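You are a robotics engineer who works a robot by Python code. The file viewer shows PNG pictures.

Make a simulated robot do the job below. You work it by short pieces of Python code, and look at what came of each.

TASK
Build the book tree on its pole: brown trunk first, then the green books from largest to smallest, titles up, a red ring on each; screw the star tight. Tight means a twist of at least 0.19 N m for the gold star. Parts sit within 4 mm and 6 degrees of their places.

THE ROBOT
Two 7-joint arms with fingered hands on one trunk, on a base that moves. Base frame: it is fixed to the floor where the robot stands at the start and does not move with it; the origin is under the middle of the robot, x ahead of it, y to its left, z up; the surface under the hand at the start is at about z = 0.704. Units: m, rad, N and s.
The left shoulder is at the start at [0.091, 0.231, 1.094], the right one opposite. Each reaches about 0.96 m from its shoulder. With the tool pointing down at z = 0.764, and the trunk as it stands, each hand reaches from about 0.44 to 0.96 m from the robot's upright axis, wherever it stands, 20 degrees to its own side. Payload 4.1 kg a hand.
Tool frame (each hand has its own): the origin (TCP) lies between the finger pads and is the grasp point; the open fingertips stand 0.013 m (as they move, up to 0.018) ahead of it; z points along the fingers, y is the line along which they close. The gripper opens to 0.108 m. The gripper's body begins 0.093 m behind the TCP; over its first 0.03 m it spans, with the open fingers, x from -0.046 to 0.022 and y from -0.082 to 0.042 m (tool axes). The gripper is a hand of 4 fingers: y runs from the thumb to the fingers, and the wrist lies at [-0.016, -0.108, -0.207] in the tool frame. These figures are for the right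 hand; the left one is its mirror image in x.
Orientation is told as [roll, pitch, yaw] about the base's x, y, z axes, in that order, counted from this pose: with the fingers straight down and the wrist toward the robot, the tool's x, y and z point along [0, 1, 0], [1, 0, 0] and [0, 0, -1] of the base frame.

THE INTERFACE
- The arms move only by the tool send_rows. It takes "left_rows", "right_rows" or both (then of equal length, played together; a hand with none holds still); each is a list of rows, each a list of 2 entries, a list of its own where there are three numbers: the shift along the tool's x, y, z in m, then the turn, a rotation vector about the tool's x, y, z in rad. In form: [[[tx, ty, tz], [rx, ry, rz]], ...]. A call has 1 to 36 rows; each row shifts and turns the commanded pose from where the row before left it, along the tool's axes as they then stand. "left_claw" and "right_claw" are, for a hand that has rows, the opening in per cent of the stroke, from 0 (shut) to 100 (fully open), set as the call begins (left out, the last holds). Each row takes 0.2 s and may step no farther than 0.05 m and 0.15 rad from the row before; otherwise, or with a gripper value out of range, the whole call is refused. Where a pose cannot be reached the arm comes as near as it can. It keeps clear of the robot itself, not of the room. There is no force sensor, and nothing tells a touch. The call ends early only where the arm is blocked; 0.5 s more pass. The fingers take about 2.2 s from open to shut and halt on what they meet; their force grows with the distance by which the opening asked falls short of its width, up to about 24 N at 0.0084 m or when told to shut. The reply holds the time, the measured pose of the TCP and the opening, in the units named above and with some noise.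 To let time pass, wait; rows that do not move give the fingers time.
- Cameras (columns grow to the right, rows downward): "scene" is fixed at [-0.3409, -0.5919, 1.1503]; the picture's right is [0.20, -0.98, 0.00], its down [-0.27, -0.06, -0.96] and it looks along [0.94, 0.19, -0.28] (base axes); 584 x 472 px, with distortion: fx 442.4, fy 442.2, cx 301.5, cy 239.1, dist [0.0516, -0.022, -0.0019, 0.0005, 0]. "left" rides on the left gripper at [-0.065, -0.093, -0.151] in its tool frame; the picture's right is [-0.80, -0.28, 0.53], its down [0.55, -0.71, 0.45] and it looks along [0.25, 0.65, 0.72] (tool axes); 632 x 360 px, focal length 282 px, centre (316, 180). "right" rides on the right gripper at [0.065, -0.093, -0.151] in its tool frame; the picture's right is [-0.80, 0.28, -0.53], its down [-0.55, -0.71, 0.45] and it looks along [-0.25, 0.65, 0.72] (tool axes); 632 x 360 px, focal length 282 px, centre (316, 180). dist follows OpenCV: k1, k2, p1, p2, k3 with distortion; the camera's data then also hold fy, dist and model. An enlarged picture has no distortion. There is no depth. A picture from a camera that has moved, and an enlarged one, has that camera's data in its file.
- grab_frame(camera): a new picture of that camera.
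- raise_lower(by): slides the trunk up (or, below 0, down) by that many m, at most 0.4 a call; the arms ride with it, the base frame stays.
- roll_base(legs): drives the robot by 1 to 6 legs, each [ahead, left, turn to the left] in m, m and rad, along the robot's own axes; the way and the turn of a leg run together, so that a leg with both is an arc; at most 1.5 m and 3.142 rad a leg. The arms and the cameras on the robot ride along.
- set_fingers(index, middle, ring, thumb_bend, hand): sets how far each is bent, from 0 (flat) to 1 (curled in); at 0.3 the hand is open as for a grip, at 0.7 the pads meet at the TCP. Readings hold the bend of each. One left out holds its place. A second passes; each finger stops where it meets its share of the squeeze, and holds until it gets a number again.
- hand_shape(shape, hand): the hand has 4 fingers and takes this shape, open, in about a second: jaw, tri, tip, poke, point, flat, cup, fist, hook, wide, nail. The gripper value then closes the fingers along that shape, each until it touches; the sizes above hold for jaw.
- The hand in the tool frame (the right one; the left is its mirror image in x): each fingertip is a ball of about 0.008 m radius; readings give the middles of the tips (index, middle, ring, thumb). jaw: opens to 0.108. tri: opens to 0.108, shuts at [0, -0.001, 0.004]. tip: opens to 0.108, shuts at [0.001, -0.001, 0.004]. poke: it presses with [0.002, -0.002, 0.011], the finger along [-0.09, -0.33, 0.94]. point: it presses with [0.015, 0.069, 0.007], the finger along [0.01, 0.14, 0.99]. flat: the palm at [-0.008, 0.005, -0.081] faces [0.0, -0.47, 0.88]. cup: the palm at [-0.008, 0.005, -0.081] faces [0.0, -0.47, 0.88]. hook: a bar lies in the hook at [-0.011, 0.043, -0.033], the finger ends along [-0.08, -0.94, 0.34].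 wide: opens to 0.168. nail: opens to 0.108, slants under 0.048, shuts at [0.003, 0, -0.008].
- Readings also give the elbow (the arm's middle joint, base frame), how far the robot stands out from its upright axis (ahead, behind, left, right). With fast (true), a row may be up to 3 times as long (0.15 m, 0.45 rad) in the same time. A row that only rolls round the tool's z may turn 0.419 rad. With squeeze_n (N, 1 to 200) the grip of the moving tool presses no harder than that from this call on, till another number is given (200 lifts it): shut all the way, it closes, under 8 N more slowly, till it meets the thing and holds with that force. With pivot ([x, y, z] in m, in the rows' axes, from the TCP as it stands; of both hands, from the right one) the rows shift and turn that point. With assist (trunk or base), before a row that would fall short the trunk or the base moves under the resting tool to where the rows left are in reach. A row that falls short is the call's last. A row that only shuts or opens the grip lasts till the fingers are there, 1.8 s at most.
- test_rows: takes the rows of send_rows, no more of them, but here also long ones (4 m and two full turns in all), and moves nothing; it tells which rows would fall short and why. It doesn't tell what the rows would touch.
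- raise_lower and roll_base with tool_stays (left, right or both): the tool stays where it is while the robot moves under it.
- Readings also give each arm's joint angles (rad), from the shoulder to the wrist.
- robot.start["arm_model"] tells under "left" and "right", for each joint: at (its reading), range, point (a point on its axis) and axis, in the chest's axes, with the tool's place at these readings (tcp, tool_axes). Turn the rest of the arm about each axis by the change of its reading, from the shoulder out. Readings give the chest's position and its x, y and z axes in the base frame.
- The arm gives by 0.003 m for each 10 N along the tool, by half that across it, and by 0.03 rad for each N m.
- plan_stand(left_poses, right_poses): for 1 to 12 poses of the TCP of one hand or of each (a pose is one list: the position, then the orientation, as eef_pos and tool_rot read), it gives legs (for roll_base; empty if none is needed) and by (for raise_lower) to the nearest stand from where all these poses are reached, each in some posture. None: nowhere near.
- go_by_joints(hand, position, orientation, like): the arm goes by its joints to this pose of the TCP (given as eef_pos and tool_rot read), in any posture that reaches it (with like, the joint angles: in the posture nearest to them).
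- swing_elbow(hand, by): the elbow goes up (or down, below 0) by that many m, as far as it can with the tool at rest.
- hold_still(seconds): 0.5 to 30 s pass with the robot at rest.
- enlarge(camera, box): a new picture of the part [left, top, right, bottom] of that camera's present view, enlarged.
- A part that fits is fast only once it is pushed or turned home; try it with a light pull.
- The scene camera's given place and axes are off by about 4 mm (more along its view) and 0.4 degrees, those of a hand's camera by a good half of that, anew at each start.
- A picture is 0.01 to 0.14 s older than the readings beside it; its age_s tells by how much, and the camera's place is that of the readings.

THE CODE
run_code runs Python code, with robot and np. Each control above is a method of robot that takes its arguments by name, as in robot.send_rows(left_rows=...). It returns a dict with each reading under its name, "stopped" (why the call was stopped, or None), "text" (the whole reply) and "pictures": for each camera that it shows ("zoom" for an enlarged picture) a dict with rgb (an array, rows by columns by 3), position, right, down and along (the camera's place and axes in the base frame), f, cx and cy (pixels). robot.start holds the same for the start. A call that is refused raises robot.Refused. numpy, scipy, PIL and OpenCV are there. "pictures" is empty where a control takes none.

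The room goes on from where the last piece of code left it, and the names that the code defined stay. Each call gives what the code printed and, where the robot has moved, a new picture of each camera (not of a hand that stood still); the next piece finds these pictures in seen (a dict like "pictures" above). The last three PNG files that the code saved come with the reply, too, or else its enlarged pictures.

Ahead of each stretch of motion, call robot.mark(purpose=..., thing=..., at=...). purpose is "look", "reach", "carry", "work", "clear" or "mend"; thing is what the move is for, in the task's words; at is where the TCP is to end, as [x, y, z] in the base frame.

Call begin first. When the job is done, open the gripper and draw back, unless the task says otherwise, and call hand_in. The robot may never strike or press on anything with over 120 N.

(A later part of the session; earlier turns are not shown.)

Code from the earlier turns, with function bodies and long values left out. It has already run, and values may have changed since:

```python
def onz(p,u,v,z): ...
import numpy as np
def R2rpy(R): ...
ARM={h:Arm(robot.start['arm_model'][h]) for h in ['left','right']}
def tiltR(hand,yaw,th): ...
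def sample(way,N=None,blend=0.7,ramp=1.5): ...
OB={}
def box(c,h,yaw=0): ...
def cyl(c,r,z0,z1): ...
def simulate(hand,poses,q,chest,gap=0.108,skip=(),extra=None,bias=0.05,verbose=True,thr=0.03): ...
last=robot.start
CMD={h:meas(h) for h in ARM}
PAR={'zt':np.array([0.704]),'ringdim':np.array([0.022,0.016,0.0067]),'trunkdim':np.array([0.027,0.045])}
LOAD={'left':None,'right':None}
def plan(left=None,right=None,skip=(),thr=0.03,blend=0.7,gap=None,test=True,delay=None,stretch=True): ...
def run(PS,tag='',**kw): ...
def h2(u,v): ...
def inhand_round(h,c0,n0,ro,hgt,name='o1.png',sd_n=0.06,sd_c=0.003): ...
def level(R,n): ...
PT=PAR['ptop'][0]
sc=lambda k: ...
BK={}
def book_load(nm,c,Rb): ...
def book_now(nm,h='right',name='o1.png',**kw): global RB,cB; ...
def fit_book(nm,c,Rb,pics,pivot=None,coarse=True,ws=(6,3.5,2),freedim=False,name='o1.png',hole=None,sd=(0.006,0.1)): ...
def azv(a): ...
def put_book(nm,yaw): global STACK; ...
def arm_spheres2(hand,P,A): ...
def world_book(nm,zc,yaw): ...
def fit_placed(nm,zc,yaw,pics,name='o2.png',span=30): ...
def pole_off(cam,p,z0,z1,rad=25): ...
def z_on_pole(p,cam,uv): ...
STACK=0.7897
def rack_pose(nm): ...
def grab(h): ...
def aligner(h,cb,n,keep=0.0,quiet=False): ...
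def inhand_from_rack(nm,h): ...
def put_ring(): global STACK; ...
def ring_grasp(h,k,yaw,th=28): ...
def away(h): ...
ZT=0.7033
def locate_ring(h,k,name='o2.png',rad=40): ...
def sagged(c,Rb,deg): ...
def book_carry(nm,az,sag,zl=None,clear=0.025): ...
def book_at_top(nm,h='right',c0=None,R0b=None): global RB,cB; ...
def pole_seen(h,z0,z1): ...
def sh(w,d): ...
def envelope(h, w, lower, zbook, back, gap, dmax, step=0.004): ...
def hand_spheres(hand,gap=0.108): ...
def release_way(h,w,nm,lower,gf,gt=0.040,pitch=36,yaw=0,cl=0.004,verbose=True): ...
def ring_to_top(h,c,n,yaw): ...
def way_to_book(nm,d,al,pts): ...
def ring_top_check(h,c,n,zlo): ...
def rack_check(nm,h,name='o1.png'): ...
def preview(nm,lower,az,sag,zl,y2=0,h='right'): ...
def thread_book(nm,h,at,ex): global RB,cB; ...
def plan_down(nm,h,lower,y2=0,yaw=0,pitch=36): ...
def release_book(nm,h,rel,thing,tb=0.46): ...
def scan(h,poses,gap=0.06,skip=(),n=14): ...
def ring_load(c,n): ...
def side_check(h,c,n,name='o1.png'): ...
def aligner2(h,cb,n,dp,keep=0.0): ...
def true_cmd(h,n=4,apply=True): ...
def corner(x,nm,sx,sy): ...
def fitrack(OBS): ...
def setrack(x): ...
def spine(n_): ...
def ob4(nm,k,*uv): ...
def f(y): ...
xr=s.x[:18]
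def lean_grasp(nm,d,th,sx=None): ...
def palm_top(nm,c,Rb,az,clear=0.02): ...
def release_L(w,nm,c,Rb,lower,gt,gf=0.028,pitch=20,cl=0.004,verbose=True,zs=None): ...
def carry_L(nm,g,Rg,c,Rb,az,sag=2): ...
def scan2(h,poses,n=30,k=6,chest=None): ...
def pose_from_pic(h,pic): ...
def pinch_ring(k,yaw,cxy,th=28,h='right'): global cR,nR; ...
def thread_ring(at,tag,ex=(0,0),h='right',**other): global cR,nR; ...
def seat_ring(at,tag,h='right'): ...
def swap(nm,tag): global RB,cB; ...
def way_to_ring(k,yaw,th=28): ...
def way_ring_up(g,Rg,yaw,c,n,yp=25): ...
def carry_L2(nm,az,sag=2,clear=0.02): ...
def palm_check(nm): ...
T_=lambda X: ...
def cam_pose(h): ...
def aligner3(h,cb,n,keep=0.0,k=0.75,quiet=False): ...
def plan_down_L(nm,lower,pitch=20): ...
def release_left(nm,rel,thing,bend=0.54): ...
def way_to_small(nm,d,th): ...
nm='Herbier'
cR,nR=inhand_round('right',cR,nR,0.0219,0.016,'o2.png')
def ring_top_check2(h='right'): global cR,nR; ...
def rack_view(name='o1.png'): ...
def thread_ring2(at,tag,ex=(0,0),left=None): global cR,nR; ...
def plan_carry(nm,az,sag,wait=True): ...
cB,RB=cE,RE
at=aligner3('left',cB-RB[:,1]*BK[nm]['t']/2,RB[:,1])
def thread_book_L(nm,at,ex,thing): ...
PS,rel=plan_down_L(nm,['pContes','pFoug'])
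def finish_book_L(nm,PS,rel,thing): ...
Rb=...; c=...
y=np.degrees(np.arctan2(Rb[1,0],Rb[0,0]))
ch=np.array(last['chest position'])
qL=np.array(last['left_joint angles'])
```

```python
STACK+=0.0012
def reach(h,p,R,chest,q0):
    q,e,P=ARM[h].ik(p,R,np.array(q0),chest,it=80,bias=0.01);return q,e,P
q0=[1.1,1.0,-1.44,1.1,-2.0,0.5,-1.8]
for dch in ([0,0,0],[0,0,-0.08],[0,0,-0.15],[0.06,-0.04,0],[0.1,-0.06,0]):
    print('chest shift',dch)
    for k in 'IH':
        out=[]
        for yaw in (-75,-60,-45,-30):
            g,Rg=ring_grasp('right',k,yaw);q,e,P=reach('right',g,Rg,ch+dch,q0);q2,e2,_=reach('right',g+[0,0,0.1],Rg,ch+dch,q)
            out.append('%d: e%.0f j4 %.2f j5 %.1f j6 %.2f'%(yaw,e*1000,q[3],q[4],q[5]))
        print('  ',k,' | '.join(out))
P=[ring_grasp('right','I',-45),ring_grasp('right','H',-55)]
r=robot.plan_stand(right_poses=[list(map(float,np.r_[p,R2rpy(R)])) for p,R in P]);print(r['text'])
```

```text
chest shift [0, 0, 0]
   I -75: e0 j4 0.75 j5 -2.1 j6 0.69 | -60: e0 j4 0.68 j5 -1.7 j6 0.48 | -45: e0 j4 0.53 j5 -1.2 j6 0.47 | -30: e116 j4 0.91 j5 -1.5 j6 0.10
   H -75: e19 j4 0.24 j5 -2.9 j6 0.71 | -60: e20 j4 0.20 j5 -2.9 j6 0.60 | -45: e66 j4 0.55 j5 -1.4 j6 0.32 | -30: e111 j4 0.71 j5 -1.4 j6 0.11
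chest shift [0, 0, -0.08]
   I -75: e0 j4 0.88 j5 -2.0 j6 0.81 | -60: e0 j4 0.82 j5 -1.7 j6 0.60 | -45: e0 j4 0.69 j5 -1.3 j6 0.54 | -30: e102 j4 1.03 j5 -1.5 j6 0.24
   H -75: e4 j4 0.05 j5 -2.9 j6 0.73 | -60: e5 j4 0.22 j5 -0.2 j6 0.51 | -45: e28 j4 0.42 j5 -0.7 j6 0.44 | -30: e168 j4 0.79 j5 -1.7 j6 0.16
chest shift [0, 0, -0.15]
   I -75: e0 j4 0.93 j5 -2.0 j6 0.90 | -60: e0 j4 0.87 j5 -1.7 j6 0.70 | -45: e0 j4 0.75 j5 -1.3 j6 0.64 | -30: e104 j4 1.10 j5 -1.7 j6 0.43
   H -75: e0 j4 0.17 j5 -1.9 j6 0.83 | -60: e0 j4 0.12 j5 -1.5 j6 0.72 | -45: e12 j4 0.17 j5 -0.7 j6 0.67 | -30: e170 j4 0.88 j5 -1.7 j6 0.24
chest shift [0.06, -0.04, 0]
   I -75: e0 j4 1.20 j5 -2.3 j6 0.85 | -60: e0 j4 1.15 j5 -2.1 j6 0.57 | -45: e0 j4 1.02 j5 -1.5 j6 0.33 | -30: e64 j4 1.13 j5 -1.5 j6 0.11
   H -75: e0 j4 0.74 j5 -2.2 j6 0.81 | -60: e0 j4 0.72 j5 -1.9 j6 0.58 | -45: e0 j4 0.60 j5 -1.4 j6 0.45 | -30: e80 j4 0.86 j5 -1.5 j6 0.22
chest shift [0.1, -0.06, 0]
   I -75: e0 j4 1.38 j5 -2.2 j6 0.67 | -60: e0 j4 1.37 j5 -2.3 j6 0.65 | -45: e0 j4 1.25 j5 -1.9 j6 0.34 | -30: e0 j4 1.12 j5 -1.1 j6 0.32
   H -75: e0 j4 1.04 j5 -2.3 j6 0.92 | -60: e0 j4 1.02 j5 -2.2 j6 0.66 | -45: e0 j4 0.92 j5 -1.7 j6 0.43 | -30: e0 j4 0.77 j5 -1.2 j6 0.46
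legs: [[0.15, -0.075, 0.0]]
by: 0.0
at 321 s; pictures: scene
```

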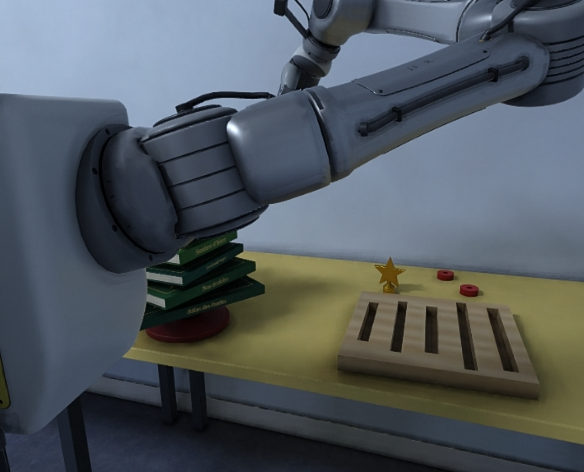

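```python
nm='Almanach';wayL,gH,RH=way_to_small(nm,0.016,30)
cR,nR=inhand_round('right',cR,nR,0.0219,0.016,'o2.png');tw=ring_to_top('right',cR,nR,25)
PS=plan(left=wayL,right=tw[:-1]+[(tw[-1][0],tw[-1][1],0.15)],thr=0.05,delay={'right':3})
robot.mark(purpose='carry',thing='red ring to the pole top (left hand reaches for the eighth book)',at=PS['right'][-1][0].tolist())
run(PS,'upB',left_claw=34);at=ring_top_check2();rack_view()
```

```text
right top centre [ 1.8 -2.6 -1.9] n [ 0.4618  0.0006 -0.887 ] tilt from prior 0.4 deg inliers 53 41
left 15 rows err 0.0000 margin 0.28 maxdq 0.11 end q [ 1.78  0.72 -2.26  1.36  0.37  0.35  0.75] elbow [0.41 0.15 1.19]
     [('hand', 'pHerbier', 0.013, 0), ('hand', 'pContes', 0.032, 0), ('hand', 'Almanach', 0.034, 14)]
right 15 rows err 0.0000 margin 0.49 maxdq 0.06 end q [ 1.79  1.07 -1.19  1.8  -1.29  1.   -2.2 ] elbow [ 0.33 -0.63  1.24]
     [('load', 'pole', 0.013, 14), ('hand', 'pole', 0.019, 14)]
arm-arm 0.180 at 12
every row is in reach
left [ 0.7364 -0.1276  0.8408] [ 0.523  0.004 -1.675] gap 0.0338 q [ 1.77  0.74 -2.25  1.39  0.35  0.33  0.75] elbow [0.41 0.16 1.19]
    off cmd [0.7 1.3 0.4] [ 0.23  0.01 -0.15]
right [ 0.4772 -0.175   1.1318] [0.481 0.003 0.436] gap 0.0349 q [ 1.79  1.07 -1.19  1.82 -1.31  1.   -2.18] elbow [ 0.33 -0.63  1.24]
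    off cmd [ 1.6 -0.4 -1.1] [-0.04  0.21 -0.02]
t 324.2 chest [-0.0355, -0.1892, 1.0747] base [-0.0382, -0.1895, -0.003]
right top centre [ 1.8 -2.5 -1.8] n [ 0.4631 -0.0057 -0.8863] tilt from prior 0.4 deg inliers 50 41
hole off axis (mm) [2.3 0.1] z 1.1171 tilt 0.3 deg CMD-pose [-2.1 -0.   2.3]
by the reading [ 1.7 -0.4] reading-CMD [ 1.6 -0.4 -1.1]
at 324 s; pictures: scene, right, left, o2.png, o3.png, o1.png
```

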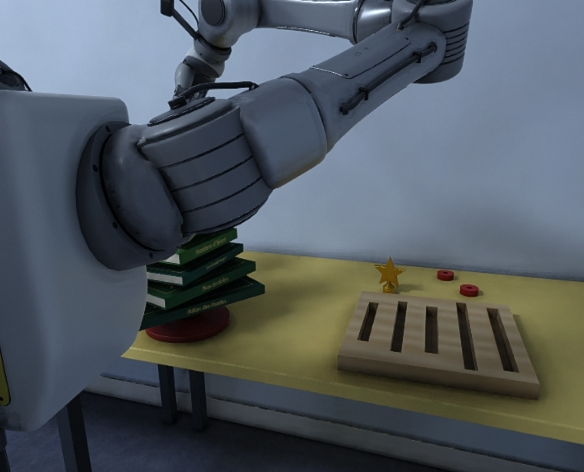

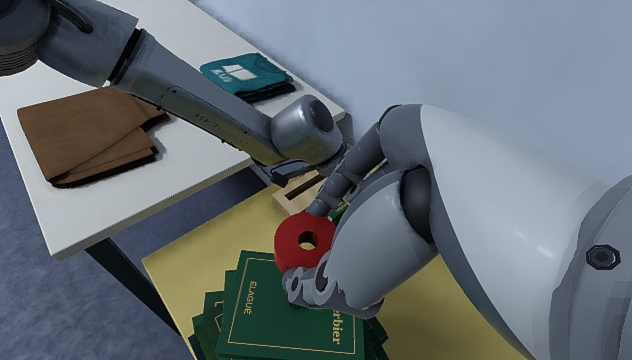

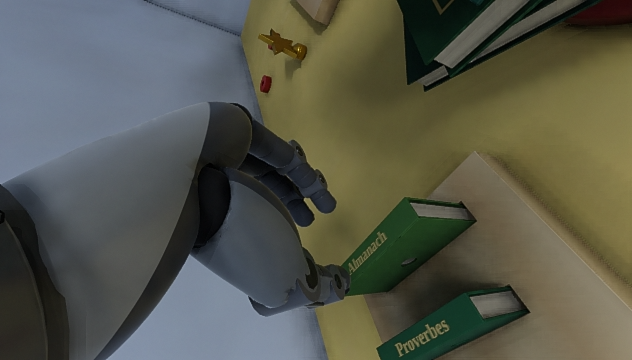

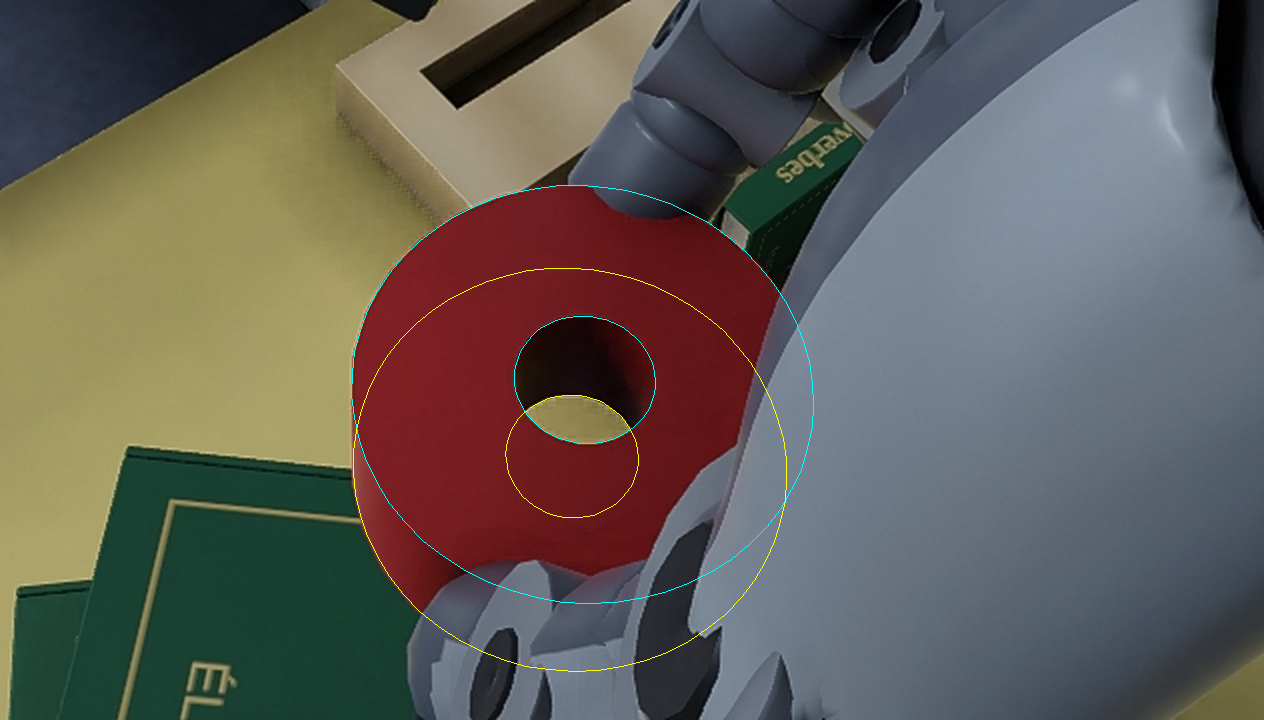

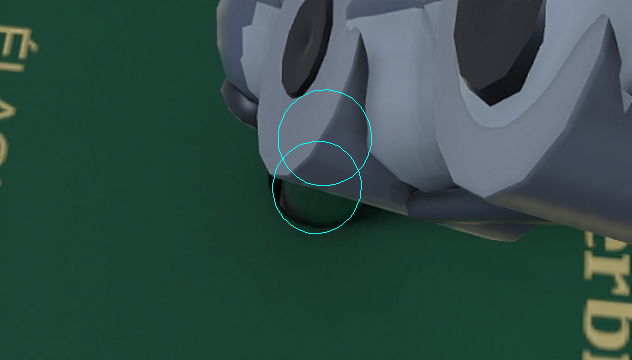

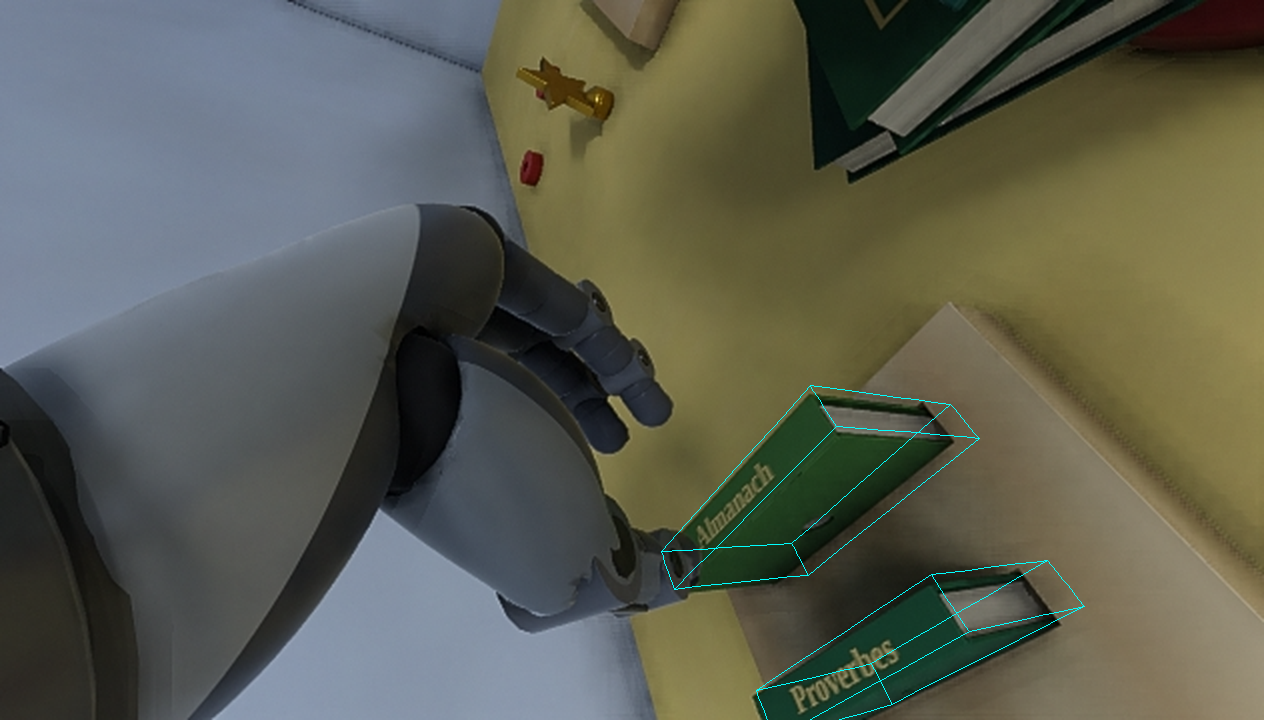

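```python
pc=grab('left');zt=BK[nm]['mid'][2]
dd=np.mean([onz(pc,*h2(809,393),zt)-corner(xr,nm,-1,-1),onz(pc,*h2(833,433),zt)-corner(xr,nm,-1,1)],0);print(dd)
pl_=cam_pose('left')[0];dl=(CMD['left'][0]-pl_+dd)*0.8;print(dl)
at=thread_ring2(at,'B',(0.4,0),left=[(gH+dl+[0,0,0.03],RH,0.25),(gH+dl,RH,0.2)])
```

```text
[0.0023 0.0012 0.    ]
[ 0.0029 -0.0005 -0.001 ]
left 9 rows err 0.0000 margin 0.32 maxdq 0.02 end q [ 1.64  0.68 -2.19  1.3   0.34  0.31  0.69] elbow [0.42 0.16 1.13]
     [('hand', 'Almanach', 0.006, 8)]
right 9 rows err 0.0000 margin 0.63 maxdq 0.02 end q [ 1.72  1.08 -1.22  1.89 -1.39  0.93 -2.15] elbow [ 0.34 -0.64  1.22]
     [('load', 'pole', -0.001, 4), ('hand', 'pole', 0.009, 8)]
arm-arm 0.187 at 0
left [ 0.7384 -0.13    0.7796] [ 0.523  0.004 -1.675] gap 0.0338 q [ 1.64  0.7  -2.18  1.33  0.34  0.29  0.68] elbow [0.41 0.16 1.14]
    off cmd [-0.2 -0.6  0.2] [ 0.23  0.01 -0.15]
right [ 0.4747 -0.1757  1.0837] [0.481 0.008 0.434] gap 0.0349 q [ 1.73  1.07 -1.21  1.89 -1.4   0.94 -2.13] elbow [ 0.34 -0.64  1.22]
    off cmd [ 0.3 -1.1  1. ] [ 0.02  0.21 -0.13]
t 326.5 chest [-0.0354, -0.1892, 1.0748] base [-0.0382, -0.1895, -0.003]
right top centre [ 2.  -2.8 -2.4] n [ 0.463   0.0081 -0.8863] tilt from prior 0.8 deg inliers 50 30
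moved in hand [ 0.2 -0.2 -0.6]
hole off axis (mm) [-1.   0.6] z 1.0689 tilt 0.5 deg CMD-pose [-0.5 -0.8  0.8]
at 326 s; pictures: scene, right, left, o2.png
```

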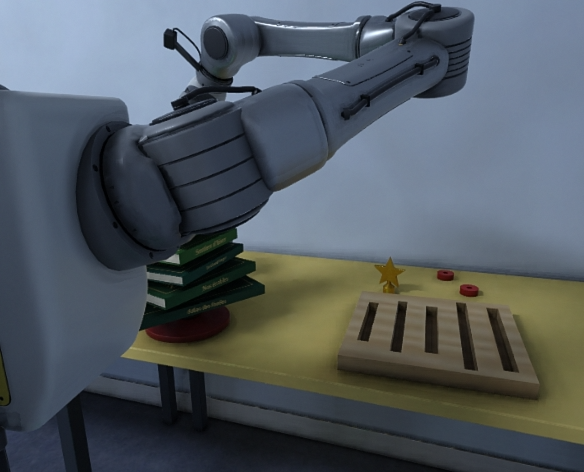

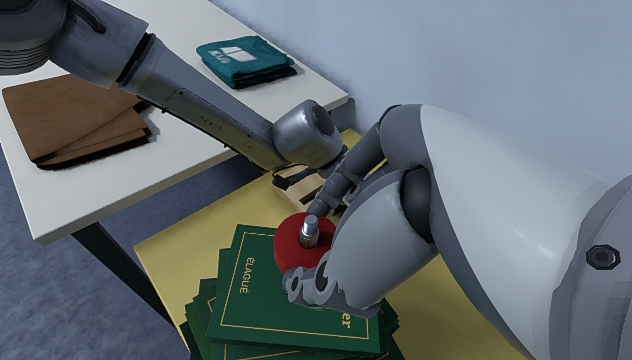

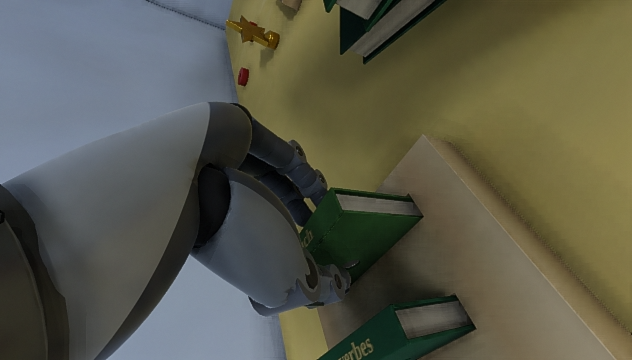

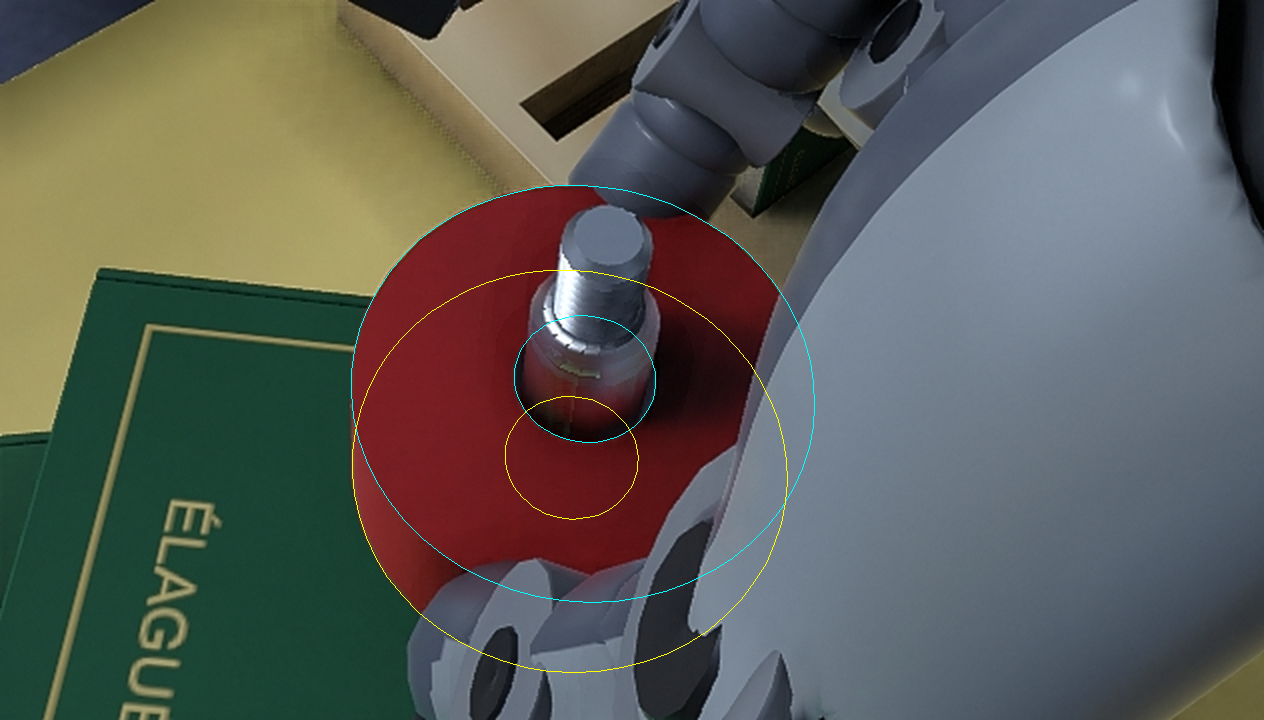

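```python
def swap(nm,tag,sq=12):
    global cB,RB
    cB,RB=inhand_from_rack(nm,'left');robot.mark(purpose='clear',thing='red ring (left hand grips the next green book)',at=CMD['right'][0].tolist())
    run({'left':[CMD['left']],'right':[CMD['right']]},'g'+tag,right_claw=68,left_claw=0,squeeze_n=sq);LOAD['right']=None;put_ring();OB.pop(nm);LOAD['left']=book_load(nm,cB,RB)
    print(last['left_fingertips'],last['right_fingertips'])
BK[nm]['mid']+=dd*[0.7,0.7,0]
if seat_ring(at,'B'):
    swap(nm,nm,13)
    ch=np.array(last['chest position'])
    for yI in (-50,-60,-70):
        way,g,Rg=way_to_ring('I',yI);way[2]=(np.array([0.62,-0.62,0.96]),tiltR('right',yI*0.6+10,28));way[3]=(g+[-0.02,0.01,0.09],Rg);print(yI)
        q,_=simulate('right',sample([CMD['right']]+way+[(g,Rg,0.3)]),np.array(last['right_joint angles']),ch,gap=0.065,bias=0.002,thr=0.05,skip=['table','ringI'])
```

```text
right 6 rows err 0.0000 margin 0.56 maxdq 0.04 end q [ 1.64  1.07 -1.26  1.95 -1.52  0.84 -2.08] elbow [ 0.35 -0.64  1.2 ]
     [('load', 'pole', -0.001, 0)]
arm-arm 0.167 at 5
right [ 0.4746 -0.1742  1.0232] [ 0.478 -0.001  0.436] gap 0.0319 q [ 1.66  1.06 -1.27  1.96 -1.53  0.84 -2.06] elbow [ 0.34 -0.64  1.2 ]
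    off cmd [-0.3  0.4  0.5] [-0.15  0.07 -0.02]
t 328.2 chest [-0.0338, -0.19, 1.071] base [-0.0382, -0.1895, -0.003]
right top centre [ 2.7 -2.2 -3.2] n [ 0.4551  0.0006 -0.8905] tilt from prior 0.5 deg inliers 41 34
above seat 3.2 mm
left [ 0.7384 -0.1302  0.7797] [ 0.523  0.004 -1.675] gap 0.0093 q [ 1.64  0.7  -2.18  1.33  0.34  0.29  0.69] elbow [0.42 0.16 1.14]
    off cmd [-0.2 -0.8  0.3] [ 0.23  0.01 -0.15]
right [ 0.4753 -0.1756  1.0212] [0.477 0.001 0.436] gap 0.0771 q [ 1.66  1.06 -1.27  1.96 -1.53  0.84 -2.06] elbow [ 0.35 -0.65  1.2 ]
    off cmd [ 0.4 -1.  -1.5] [-0.25  0.15 -0.02]
t 330.4 chest [-0.0336, -0.19, 1.0709] base [-0.0382, -0.1895, -0.003]
[[-0.0097, 0.0093, 0.0047], [0.0098, 0.0102, 0.0031], [0.0272, -0.0068, -0.065], [-0.0001, -0.0151, 0.0022]] [[0.0004, 0.0449, 0.0032], [-0.0093, -0.0037, -0.0507], [-0.0269, -0.0068, -0.0601], [-0.0049, -0.0464, 0.0027]]
-50
right 26 rows err 0.0000 margin 0.51 maxdq 0.13 end q [ 0.96  1.11 -1.33  0.62 -1.27  0.41 -2.49] elbow [ 0.29 -0.72  1.  ]
     [('hand', 'pHerbier', 0.005, 0), ('hand', 'pring1.008', 0.008, 0), ('hand', 'pole', 0.018, 0), ('hand', 'pring0.971', 0.03, 0), ('hand', 'pContes', 0.042, 0)]
-60
right 26 rows err 0.0000 margin 0.56 maxdq 0.13 end q [ 1.05  1.13 -1.43  0.71 -1.66  0.46 -1.92] elbow [ 0.3  -0.71  1.03]
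     [('hand', 'pHerbier', 0.005, 0), ('hand', 'pring1.008', 0.008, 0), ('hand', 'pole', 0.018, 0), ('hand', 'pring0.971', 0.03, 0), ('hand', 'pContes', 0.042, 0)]
-70
right 26 rows err 0.0000 margin 0.56 maxdq 0.14 end q [ 1.1   1.11 -1.46  0.76 -1.95  0.59 -1.51] elbow [ 0.31 -0.71  1.04]
     [('hand', 'pHerbier', 0.005, 0), ('hand', 'pring1.008', 0.008, 0), ('hand', 'pole', 0.018, 0), ('hand', 'pring0.971', 0.03, 0), ('hand', 'pContes', 0.042, 0)]
at 330 s; pictures: scene, right, left, o2.png
```

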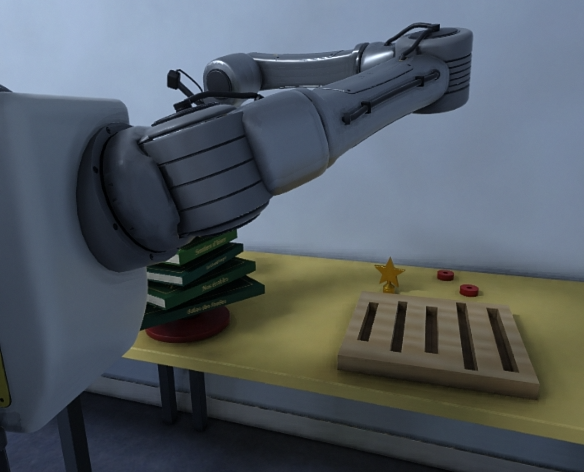

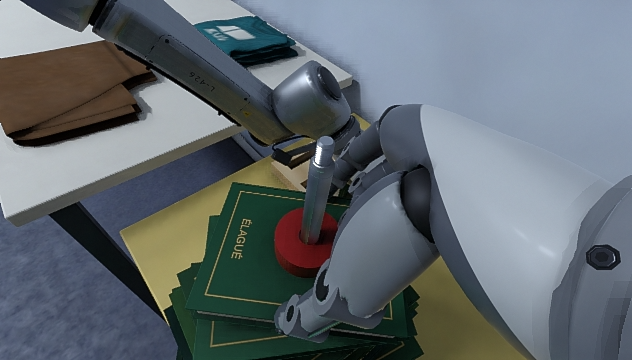

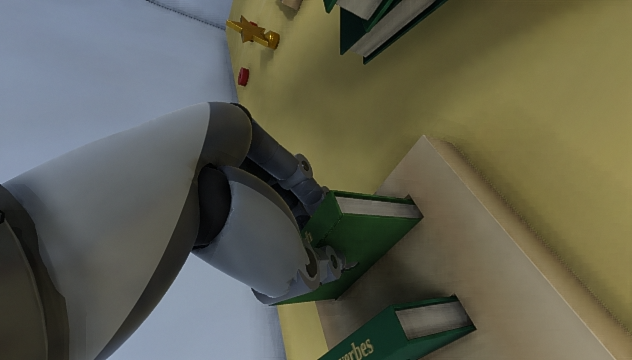

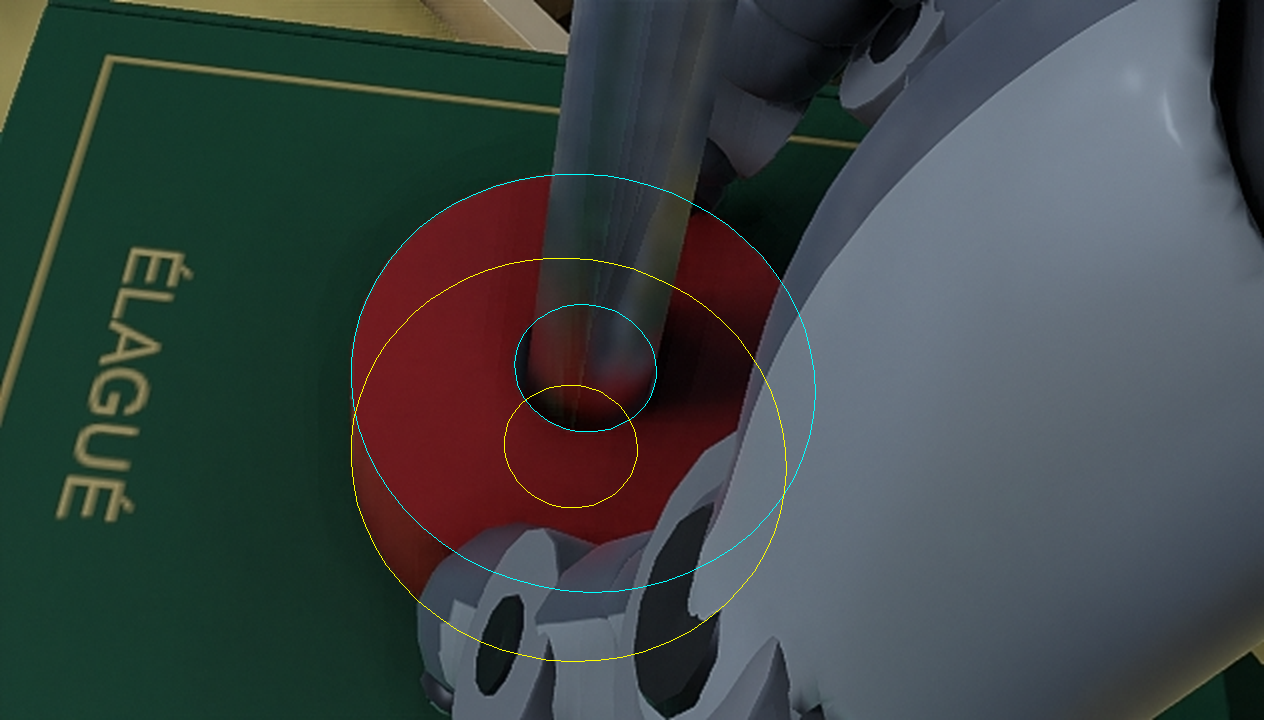

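```python
yI=-62;way,g,Rg=way_to_ring('I',yI);way[2]=(np.array([0.62,-0.62,0.96]),tiltR('right',yI*0.6+10,28));way[3]=(g+[-0.02,0.01,0.09],Rg);pl,Rl=CMD['left']
PS=plan(right=way,left=[(pl+[0,0,0.03],Rl,0.35),(pl+[0,0.01,0.12],Rl,0.8)],thr=0.04,skip=['table','rackL'],gap={'right':0.074},blend=0.5,delay={'left':12})
robot.mark(purpose='carry',thing='eighth green book out of the rack (right hand reaches for a red ring)',at=PS['left'][-1][0].tolist())
run(PS,'lift'+nm);book_now(nm,'left');cxy=locate_ring('right','I');print(last['left_fingertips'])
```

```text
left 23 rows err 0.0000 margin 0.25 maxdq 0.03 end q [ 1.89  0.76 -2.31  1.38  0.33  0.43  0.85] elbow [0.4  0.16 1.23]
     [('hand', 'Proverbes', 0.02, 0), ('load', 'Proverbes', 0.039, 18)]
right 23 rows err 0.0000 margin 0.56 maxdq 0.14 end q [ 1.11  1.19 -1.44  0.79 -1.75  0.54 -1.8 ] elbow [ 0.29 -0.72  1.05]
     [('hand', 'pHerbier', 0.005, 0), ('hand', 'pring1.008', 0.013, 0), ('hand', 'pole', 0.018, 0), ('hand', 'pring0.971', 0.032, 0), ('hand', 'ringI', 0.032, 22)]
arm-arm 0.156 at 0
every row is in reach
left [ 0.7387 -0.1212  0.8995] [ 0.523  0.004 -1.675] gap 0.0092 q [ 1.9   0.77 -2.33  1.4   0.37  0.41  0.8 ] elbow [0.39 0.16 1.23]
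    off cmd [ 0.1 -1.8  0.1] [ 0.23  0.01 -0.15]
right [ 0.752  -0.8014  0.7597] [ 0.483  0.002 -1.088] gap 0.0749 q [ 1.13  1.18 -1.45  0.8  -1.76  0.55 -1.78] elbow [ 0.29 -0.72  1.05]
    off cmd [ 1.9 -0.8  1.4] [-0.05  0.34 -0.34]
t 336.2 chest [-0.0351, -0.1902, 1.0721] base [-0.0382, -0.1895, -0.003]
Almanach pts 95 inl 94 c [ 1.8 -3.7 32.2] +- [0.1 0.2 0.4] turn [ 0.6 -1.7  2. ] dims [111.1  17.5  82.2]
ring I seen - expected (mm) [ 2.  -0.9] [ 1.9 -0.9] 41 61
[[-0.0096, 0.0095, 0.0042], [0.009, 0.0094, 0.0038], [0.0266, -0.0041, -0.0706], [-0.0001, -0.0151, 0.0022]]
at 336 s; pictures: scene, right, left, o1.png, o2.png
```

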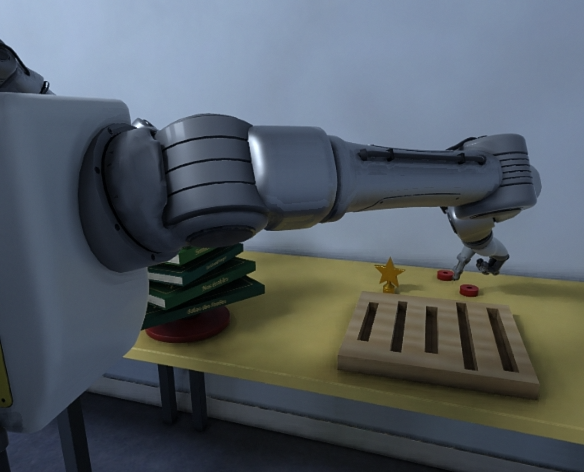

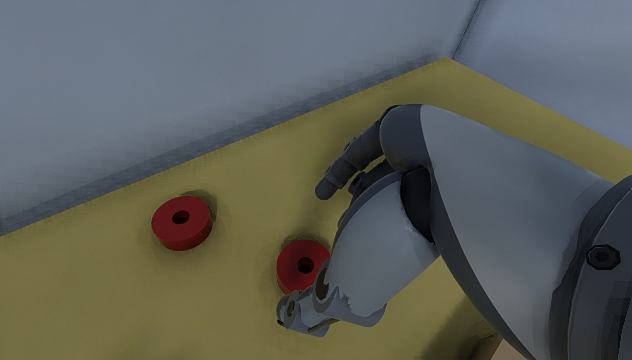

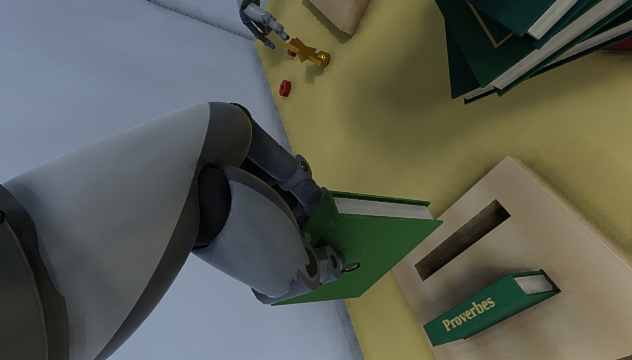

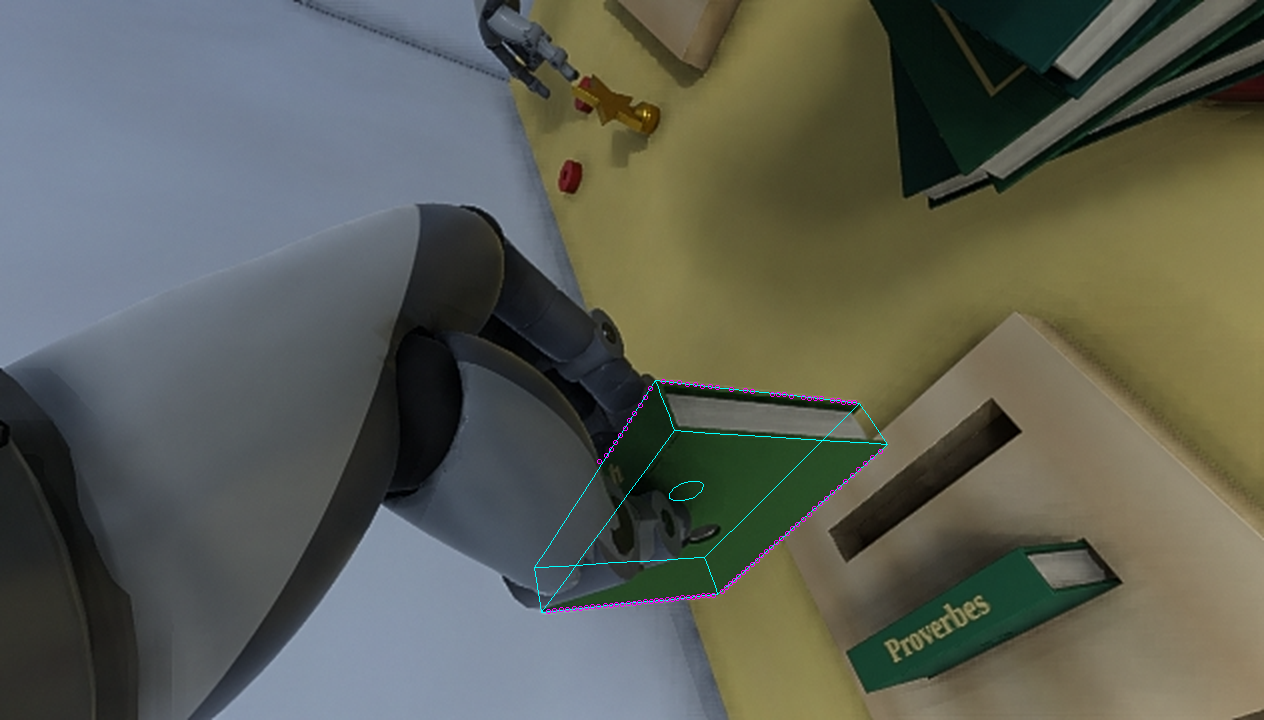

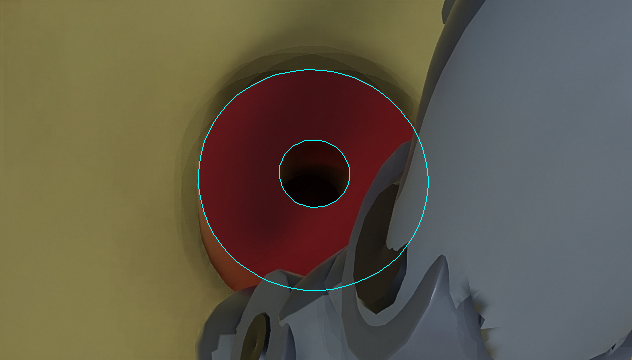

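```python
cH=locate_ring('right','H','o3.png');PAR['ringH']=cH;OB['ringH']=cyl(cH,0.022,ZT,ZT+0.016)
pr=grab('right');print('table back edge',onz(pr,0,237,ZT),onz(pr,448,58,ZT),'right end',onz(pr,632,165,ZT))
robot.mark(purpose='reach',thing='red ring',at=g.tolist())
pinch_ring('I',yI,cxy);print(last['left_fingertips'],last['left_finger_gap'])
book_now(nm,'left',coarse=False)
wayL,cE,RE=carry_L2(nm,-95,3);p0,R_=CMD['right'];W_=(np.array([0.51,-0.37,1.13]),level(tiltR('right',15,28),nR),0.8)
wayR=[(p0+[-0.003,0,0.04],R_,0.45),(np.array([0.66,-0.70,0.91]),level(tiltR('right',-38,28),nR)),W_]
PS=plan(left=wayL,right=wayR,thr=0.05,skip=['table'])
```

```text
ring H seen - expected (mm) [ 0.9 -0.1] [ 0.9 -0.1] 60 61
table back edge [ 0.9368 -0.6474  0.7033] [ 0.8613 -1.2794  0.7033] right end [ 0.5622 -1.2104  0.7033]
right 7 rows err 0.0000 margin 0.66 maxdq 0.02 end q [ 1.06  1.11 -1.43  0.69 -1.71  0.48 -1.85] elbow [ 0.3  -0.71  1.03]
     []
arm-arm 0.317 at 0
right [ 0.7511 -0.8047  0.7191] [ 0.483  0.004 -1.088] gap 0.0642 q [ 1.07  1.12 -1.44  0.72 -1.74  0.49 -1.82] elbow [ 0.3  -0.72  1.03]
    off cmd [-0.9 -3.2  0.8] [ 0.05  0.4  -0.34]
t 338.2 chest [-0.0353, -0.1901, 1.0721] base [-0.0382, -0.1895, -0.003]
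ring I seen - expected (mm) [ 0.2 -0.8] [ 0.2 -0.8] 45 61
fix [0.5 1.7 0.2]
right [ 0.7512 -0.8024  0.7184] [ 0.483  0.004 -1.088] gap 0.0371 q [ 1.07  1.12 -1.44  0.72 -1.75  0.49 -1.81] elbow [ 0.3  -0.71  1.03]
    off cmd [-1.4 -2.6 -0.1] [ 0.05  0.4  -0.34]
t 339.7 chest [-0.0353, -0.19, 1.0721] base [-0.0382, -0.1895, -0.003]
[[0.0006, 0.0232, 0.0049], [-0.0093, -0.0037, -0.0507], [-0.0269, -0.0068, -0.0601], [-0.0027, -0.0315, 0.002]]
right top centre [ 1.2 -3.6 -1.8] n [ 0.465  -0.0073 -0.8853] tilt from prior 0.5 deg inliers 59 38
[[-0.0096, 0.0095, 0.0042], [0.0095, 0.0096, 0.0047], [0.0266, -0.0041, -0.0706], [-0.0001, -0.0151, 0.0022]] 0.0087
Almanach pts 93 inl 92 c [ 0.9 -4.  32.3] +- [0.1 0.2 0.4] turn [ 0.6 -1.6  1. ] dims [111.1  17.5  82.2]
left 21 rows err 0.0000 margin 0.25 maxdq 0.09 end q [ 1.48  1.18 -1.72  2.15  1.2   1.2   0.42] elbow [0.32 0.32 1.14]
     [('load', 'pole', 0.019, 20), ('hand', 'pole', 0.021, 20)]
right 21 rows err 0.0000 margin 0.50 maxdq 0.14 end q [ 1.57  1.47 -1.1   1.8  -1.14  1.06 -2.51] elbow [ 0.23 -0.74  1.21]
     []
arm-arm 0.112 at 20
every row is in reach
at 340 s; pictures: scene, right, o3.png, o2.png, o1.png
```

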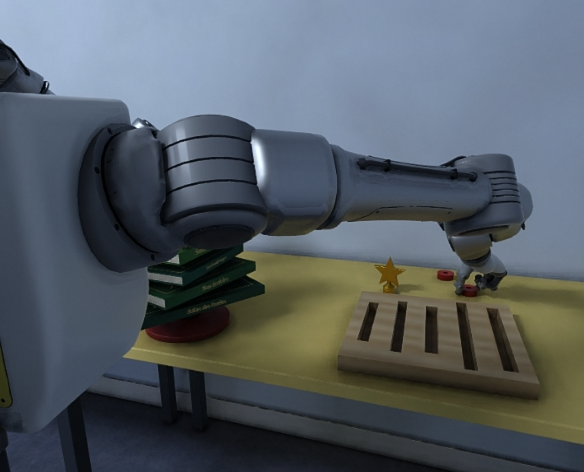

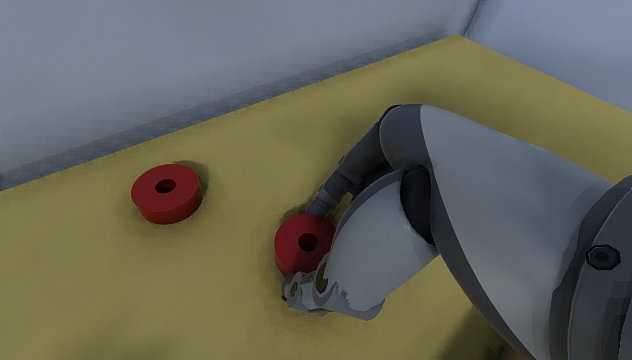

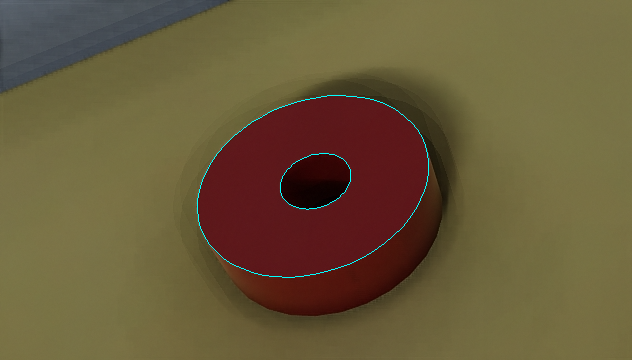

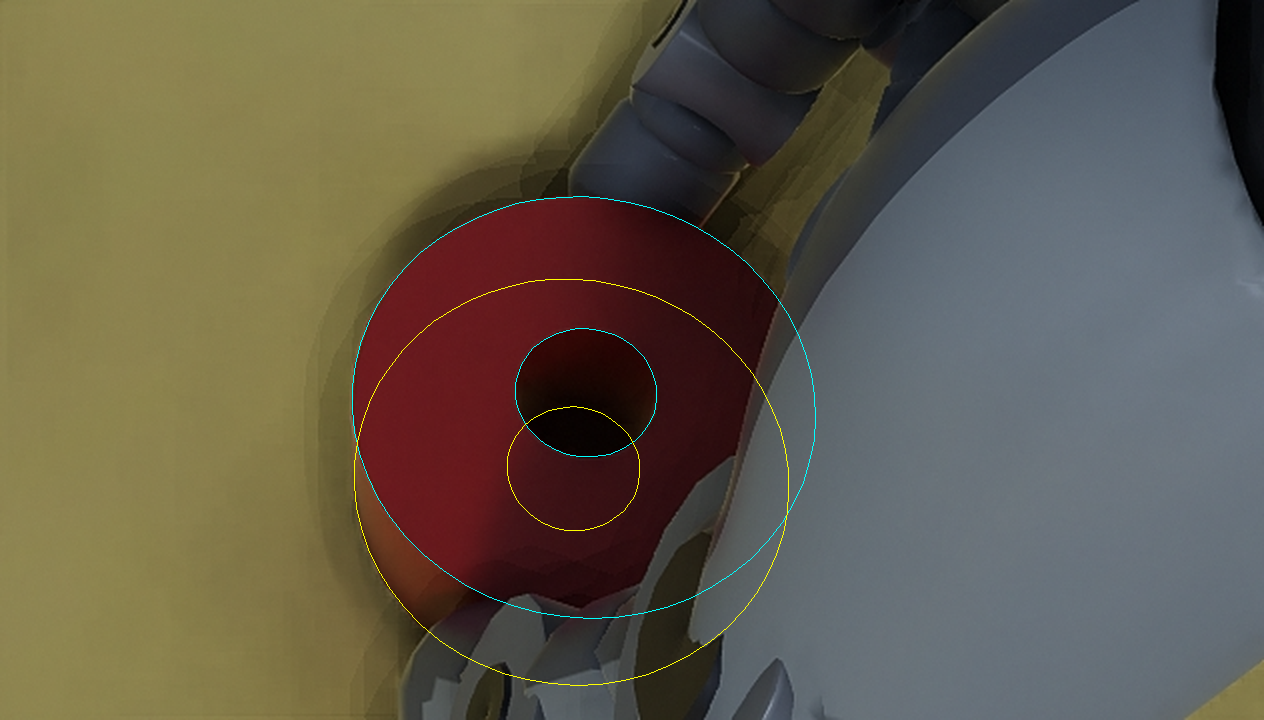

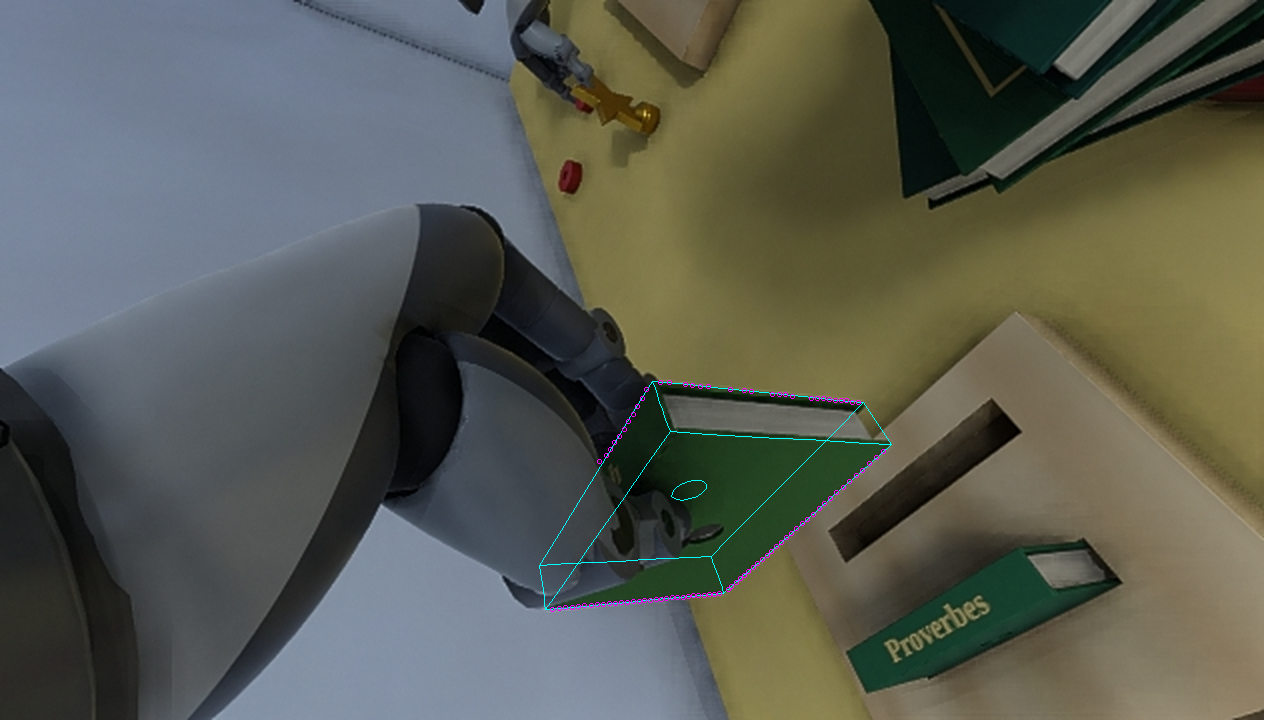

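```python
OB['wall']=box(np.array([0.937,-0.647,1.0])+azv(-6.7)*0.11,[0.1,2,1],-6.7)
robot.mark(purpose='carry',thing='eighth green book to the pole top, title up (right hand brings the next ring)',at=PS['left'][-1][0].tolist())
run(PS,'carry'+nm);cB,RB=cE,RE;book_now(nm,'left');book_now(nm,'left',coarse=False);print(last['left_fingertips']);_=palm_check(nm)
at=aligner3('left',cB-RB[:,1]*BK[nm]['t']/2,RB[:,1])
```

```text
left [ 0.4775 -0.1434  1.1403] [-2.5   -1.488  0.844] gap 0.0084 q [ 1.49  1.18 -1.74  2.15  1.2   1.21  0.41] elbow [0.32 0.31 1.15]
    off cmd [ 2.4 -0.7  0.8] [0.16 0.11 0.11]
right [ 0.5117 -0.3695  1.1282] [0.484 0.01  0.259] gap 0.0374 q [ 1.57  1.47 -1.09  1.81 -1.16  1.06 -2.49] elbow [ 0.23 -0.75  1.2 ]
    off cmd [ 1.7  0.5 -1.8] [-0.02  0.16 -0.16]
t 345.2 chest [-0.0364, -0.1903, 1.0739] base [-0.0382, -0.1895, -0.003]
Almanach pts 94 inl 86 c [ 1.4 -4.8 33.5] +- [0.1 0.2 0.5] turn [-0.6 -1.   1.5] dims [111.1  17.5  82.2]
Almanach pts 94 inl 87 c [ 1.4 -4.8 33.5] +- [0.1 0.2 0.5] turn [ 0. -0. -0.] dims [111.1  17.5  82.2]
[[-0.0096, 0.0095, 0.0042], [0.0094, 0.0116, 0.0046], [0.0266, -0.0041, -0.0706], [-0.0001, -0.0151, 0.0022]]
left cam: right [-0.86 -0.47 -0.21] down [ 0.47 -0.54 -0.7 ] px/mm 9.2 | right cam: right [ 0.52 -0.85  0.1 ] down [-0.62 -0.45 -0.64] px/mm 8.1
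left pole offset 1.03 mm along [0.96 0.27] width 12.0
right pole offset -0.58 mm along [-0.98  0.2 ] width 12.0
left aim - CMD (mm) [ 0.7 -0.6 -0.3]  reading - aim [ 1.8 -0.   1.2]
hole off axis (mm) [ 3.1 -2.2] z 1.1289 tilt 1.5 deg
hole off axis (mm) [ 0.8 -1.2] z 1.1275 tilt 1.5 deg CMD-pose [-0.2 -0.4  0.6]
at 345 s; pictures: scene, right, left, o1.png, o2.png
```

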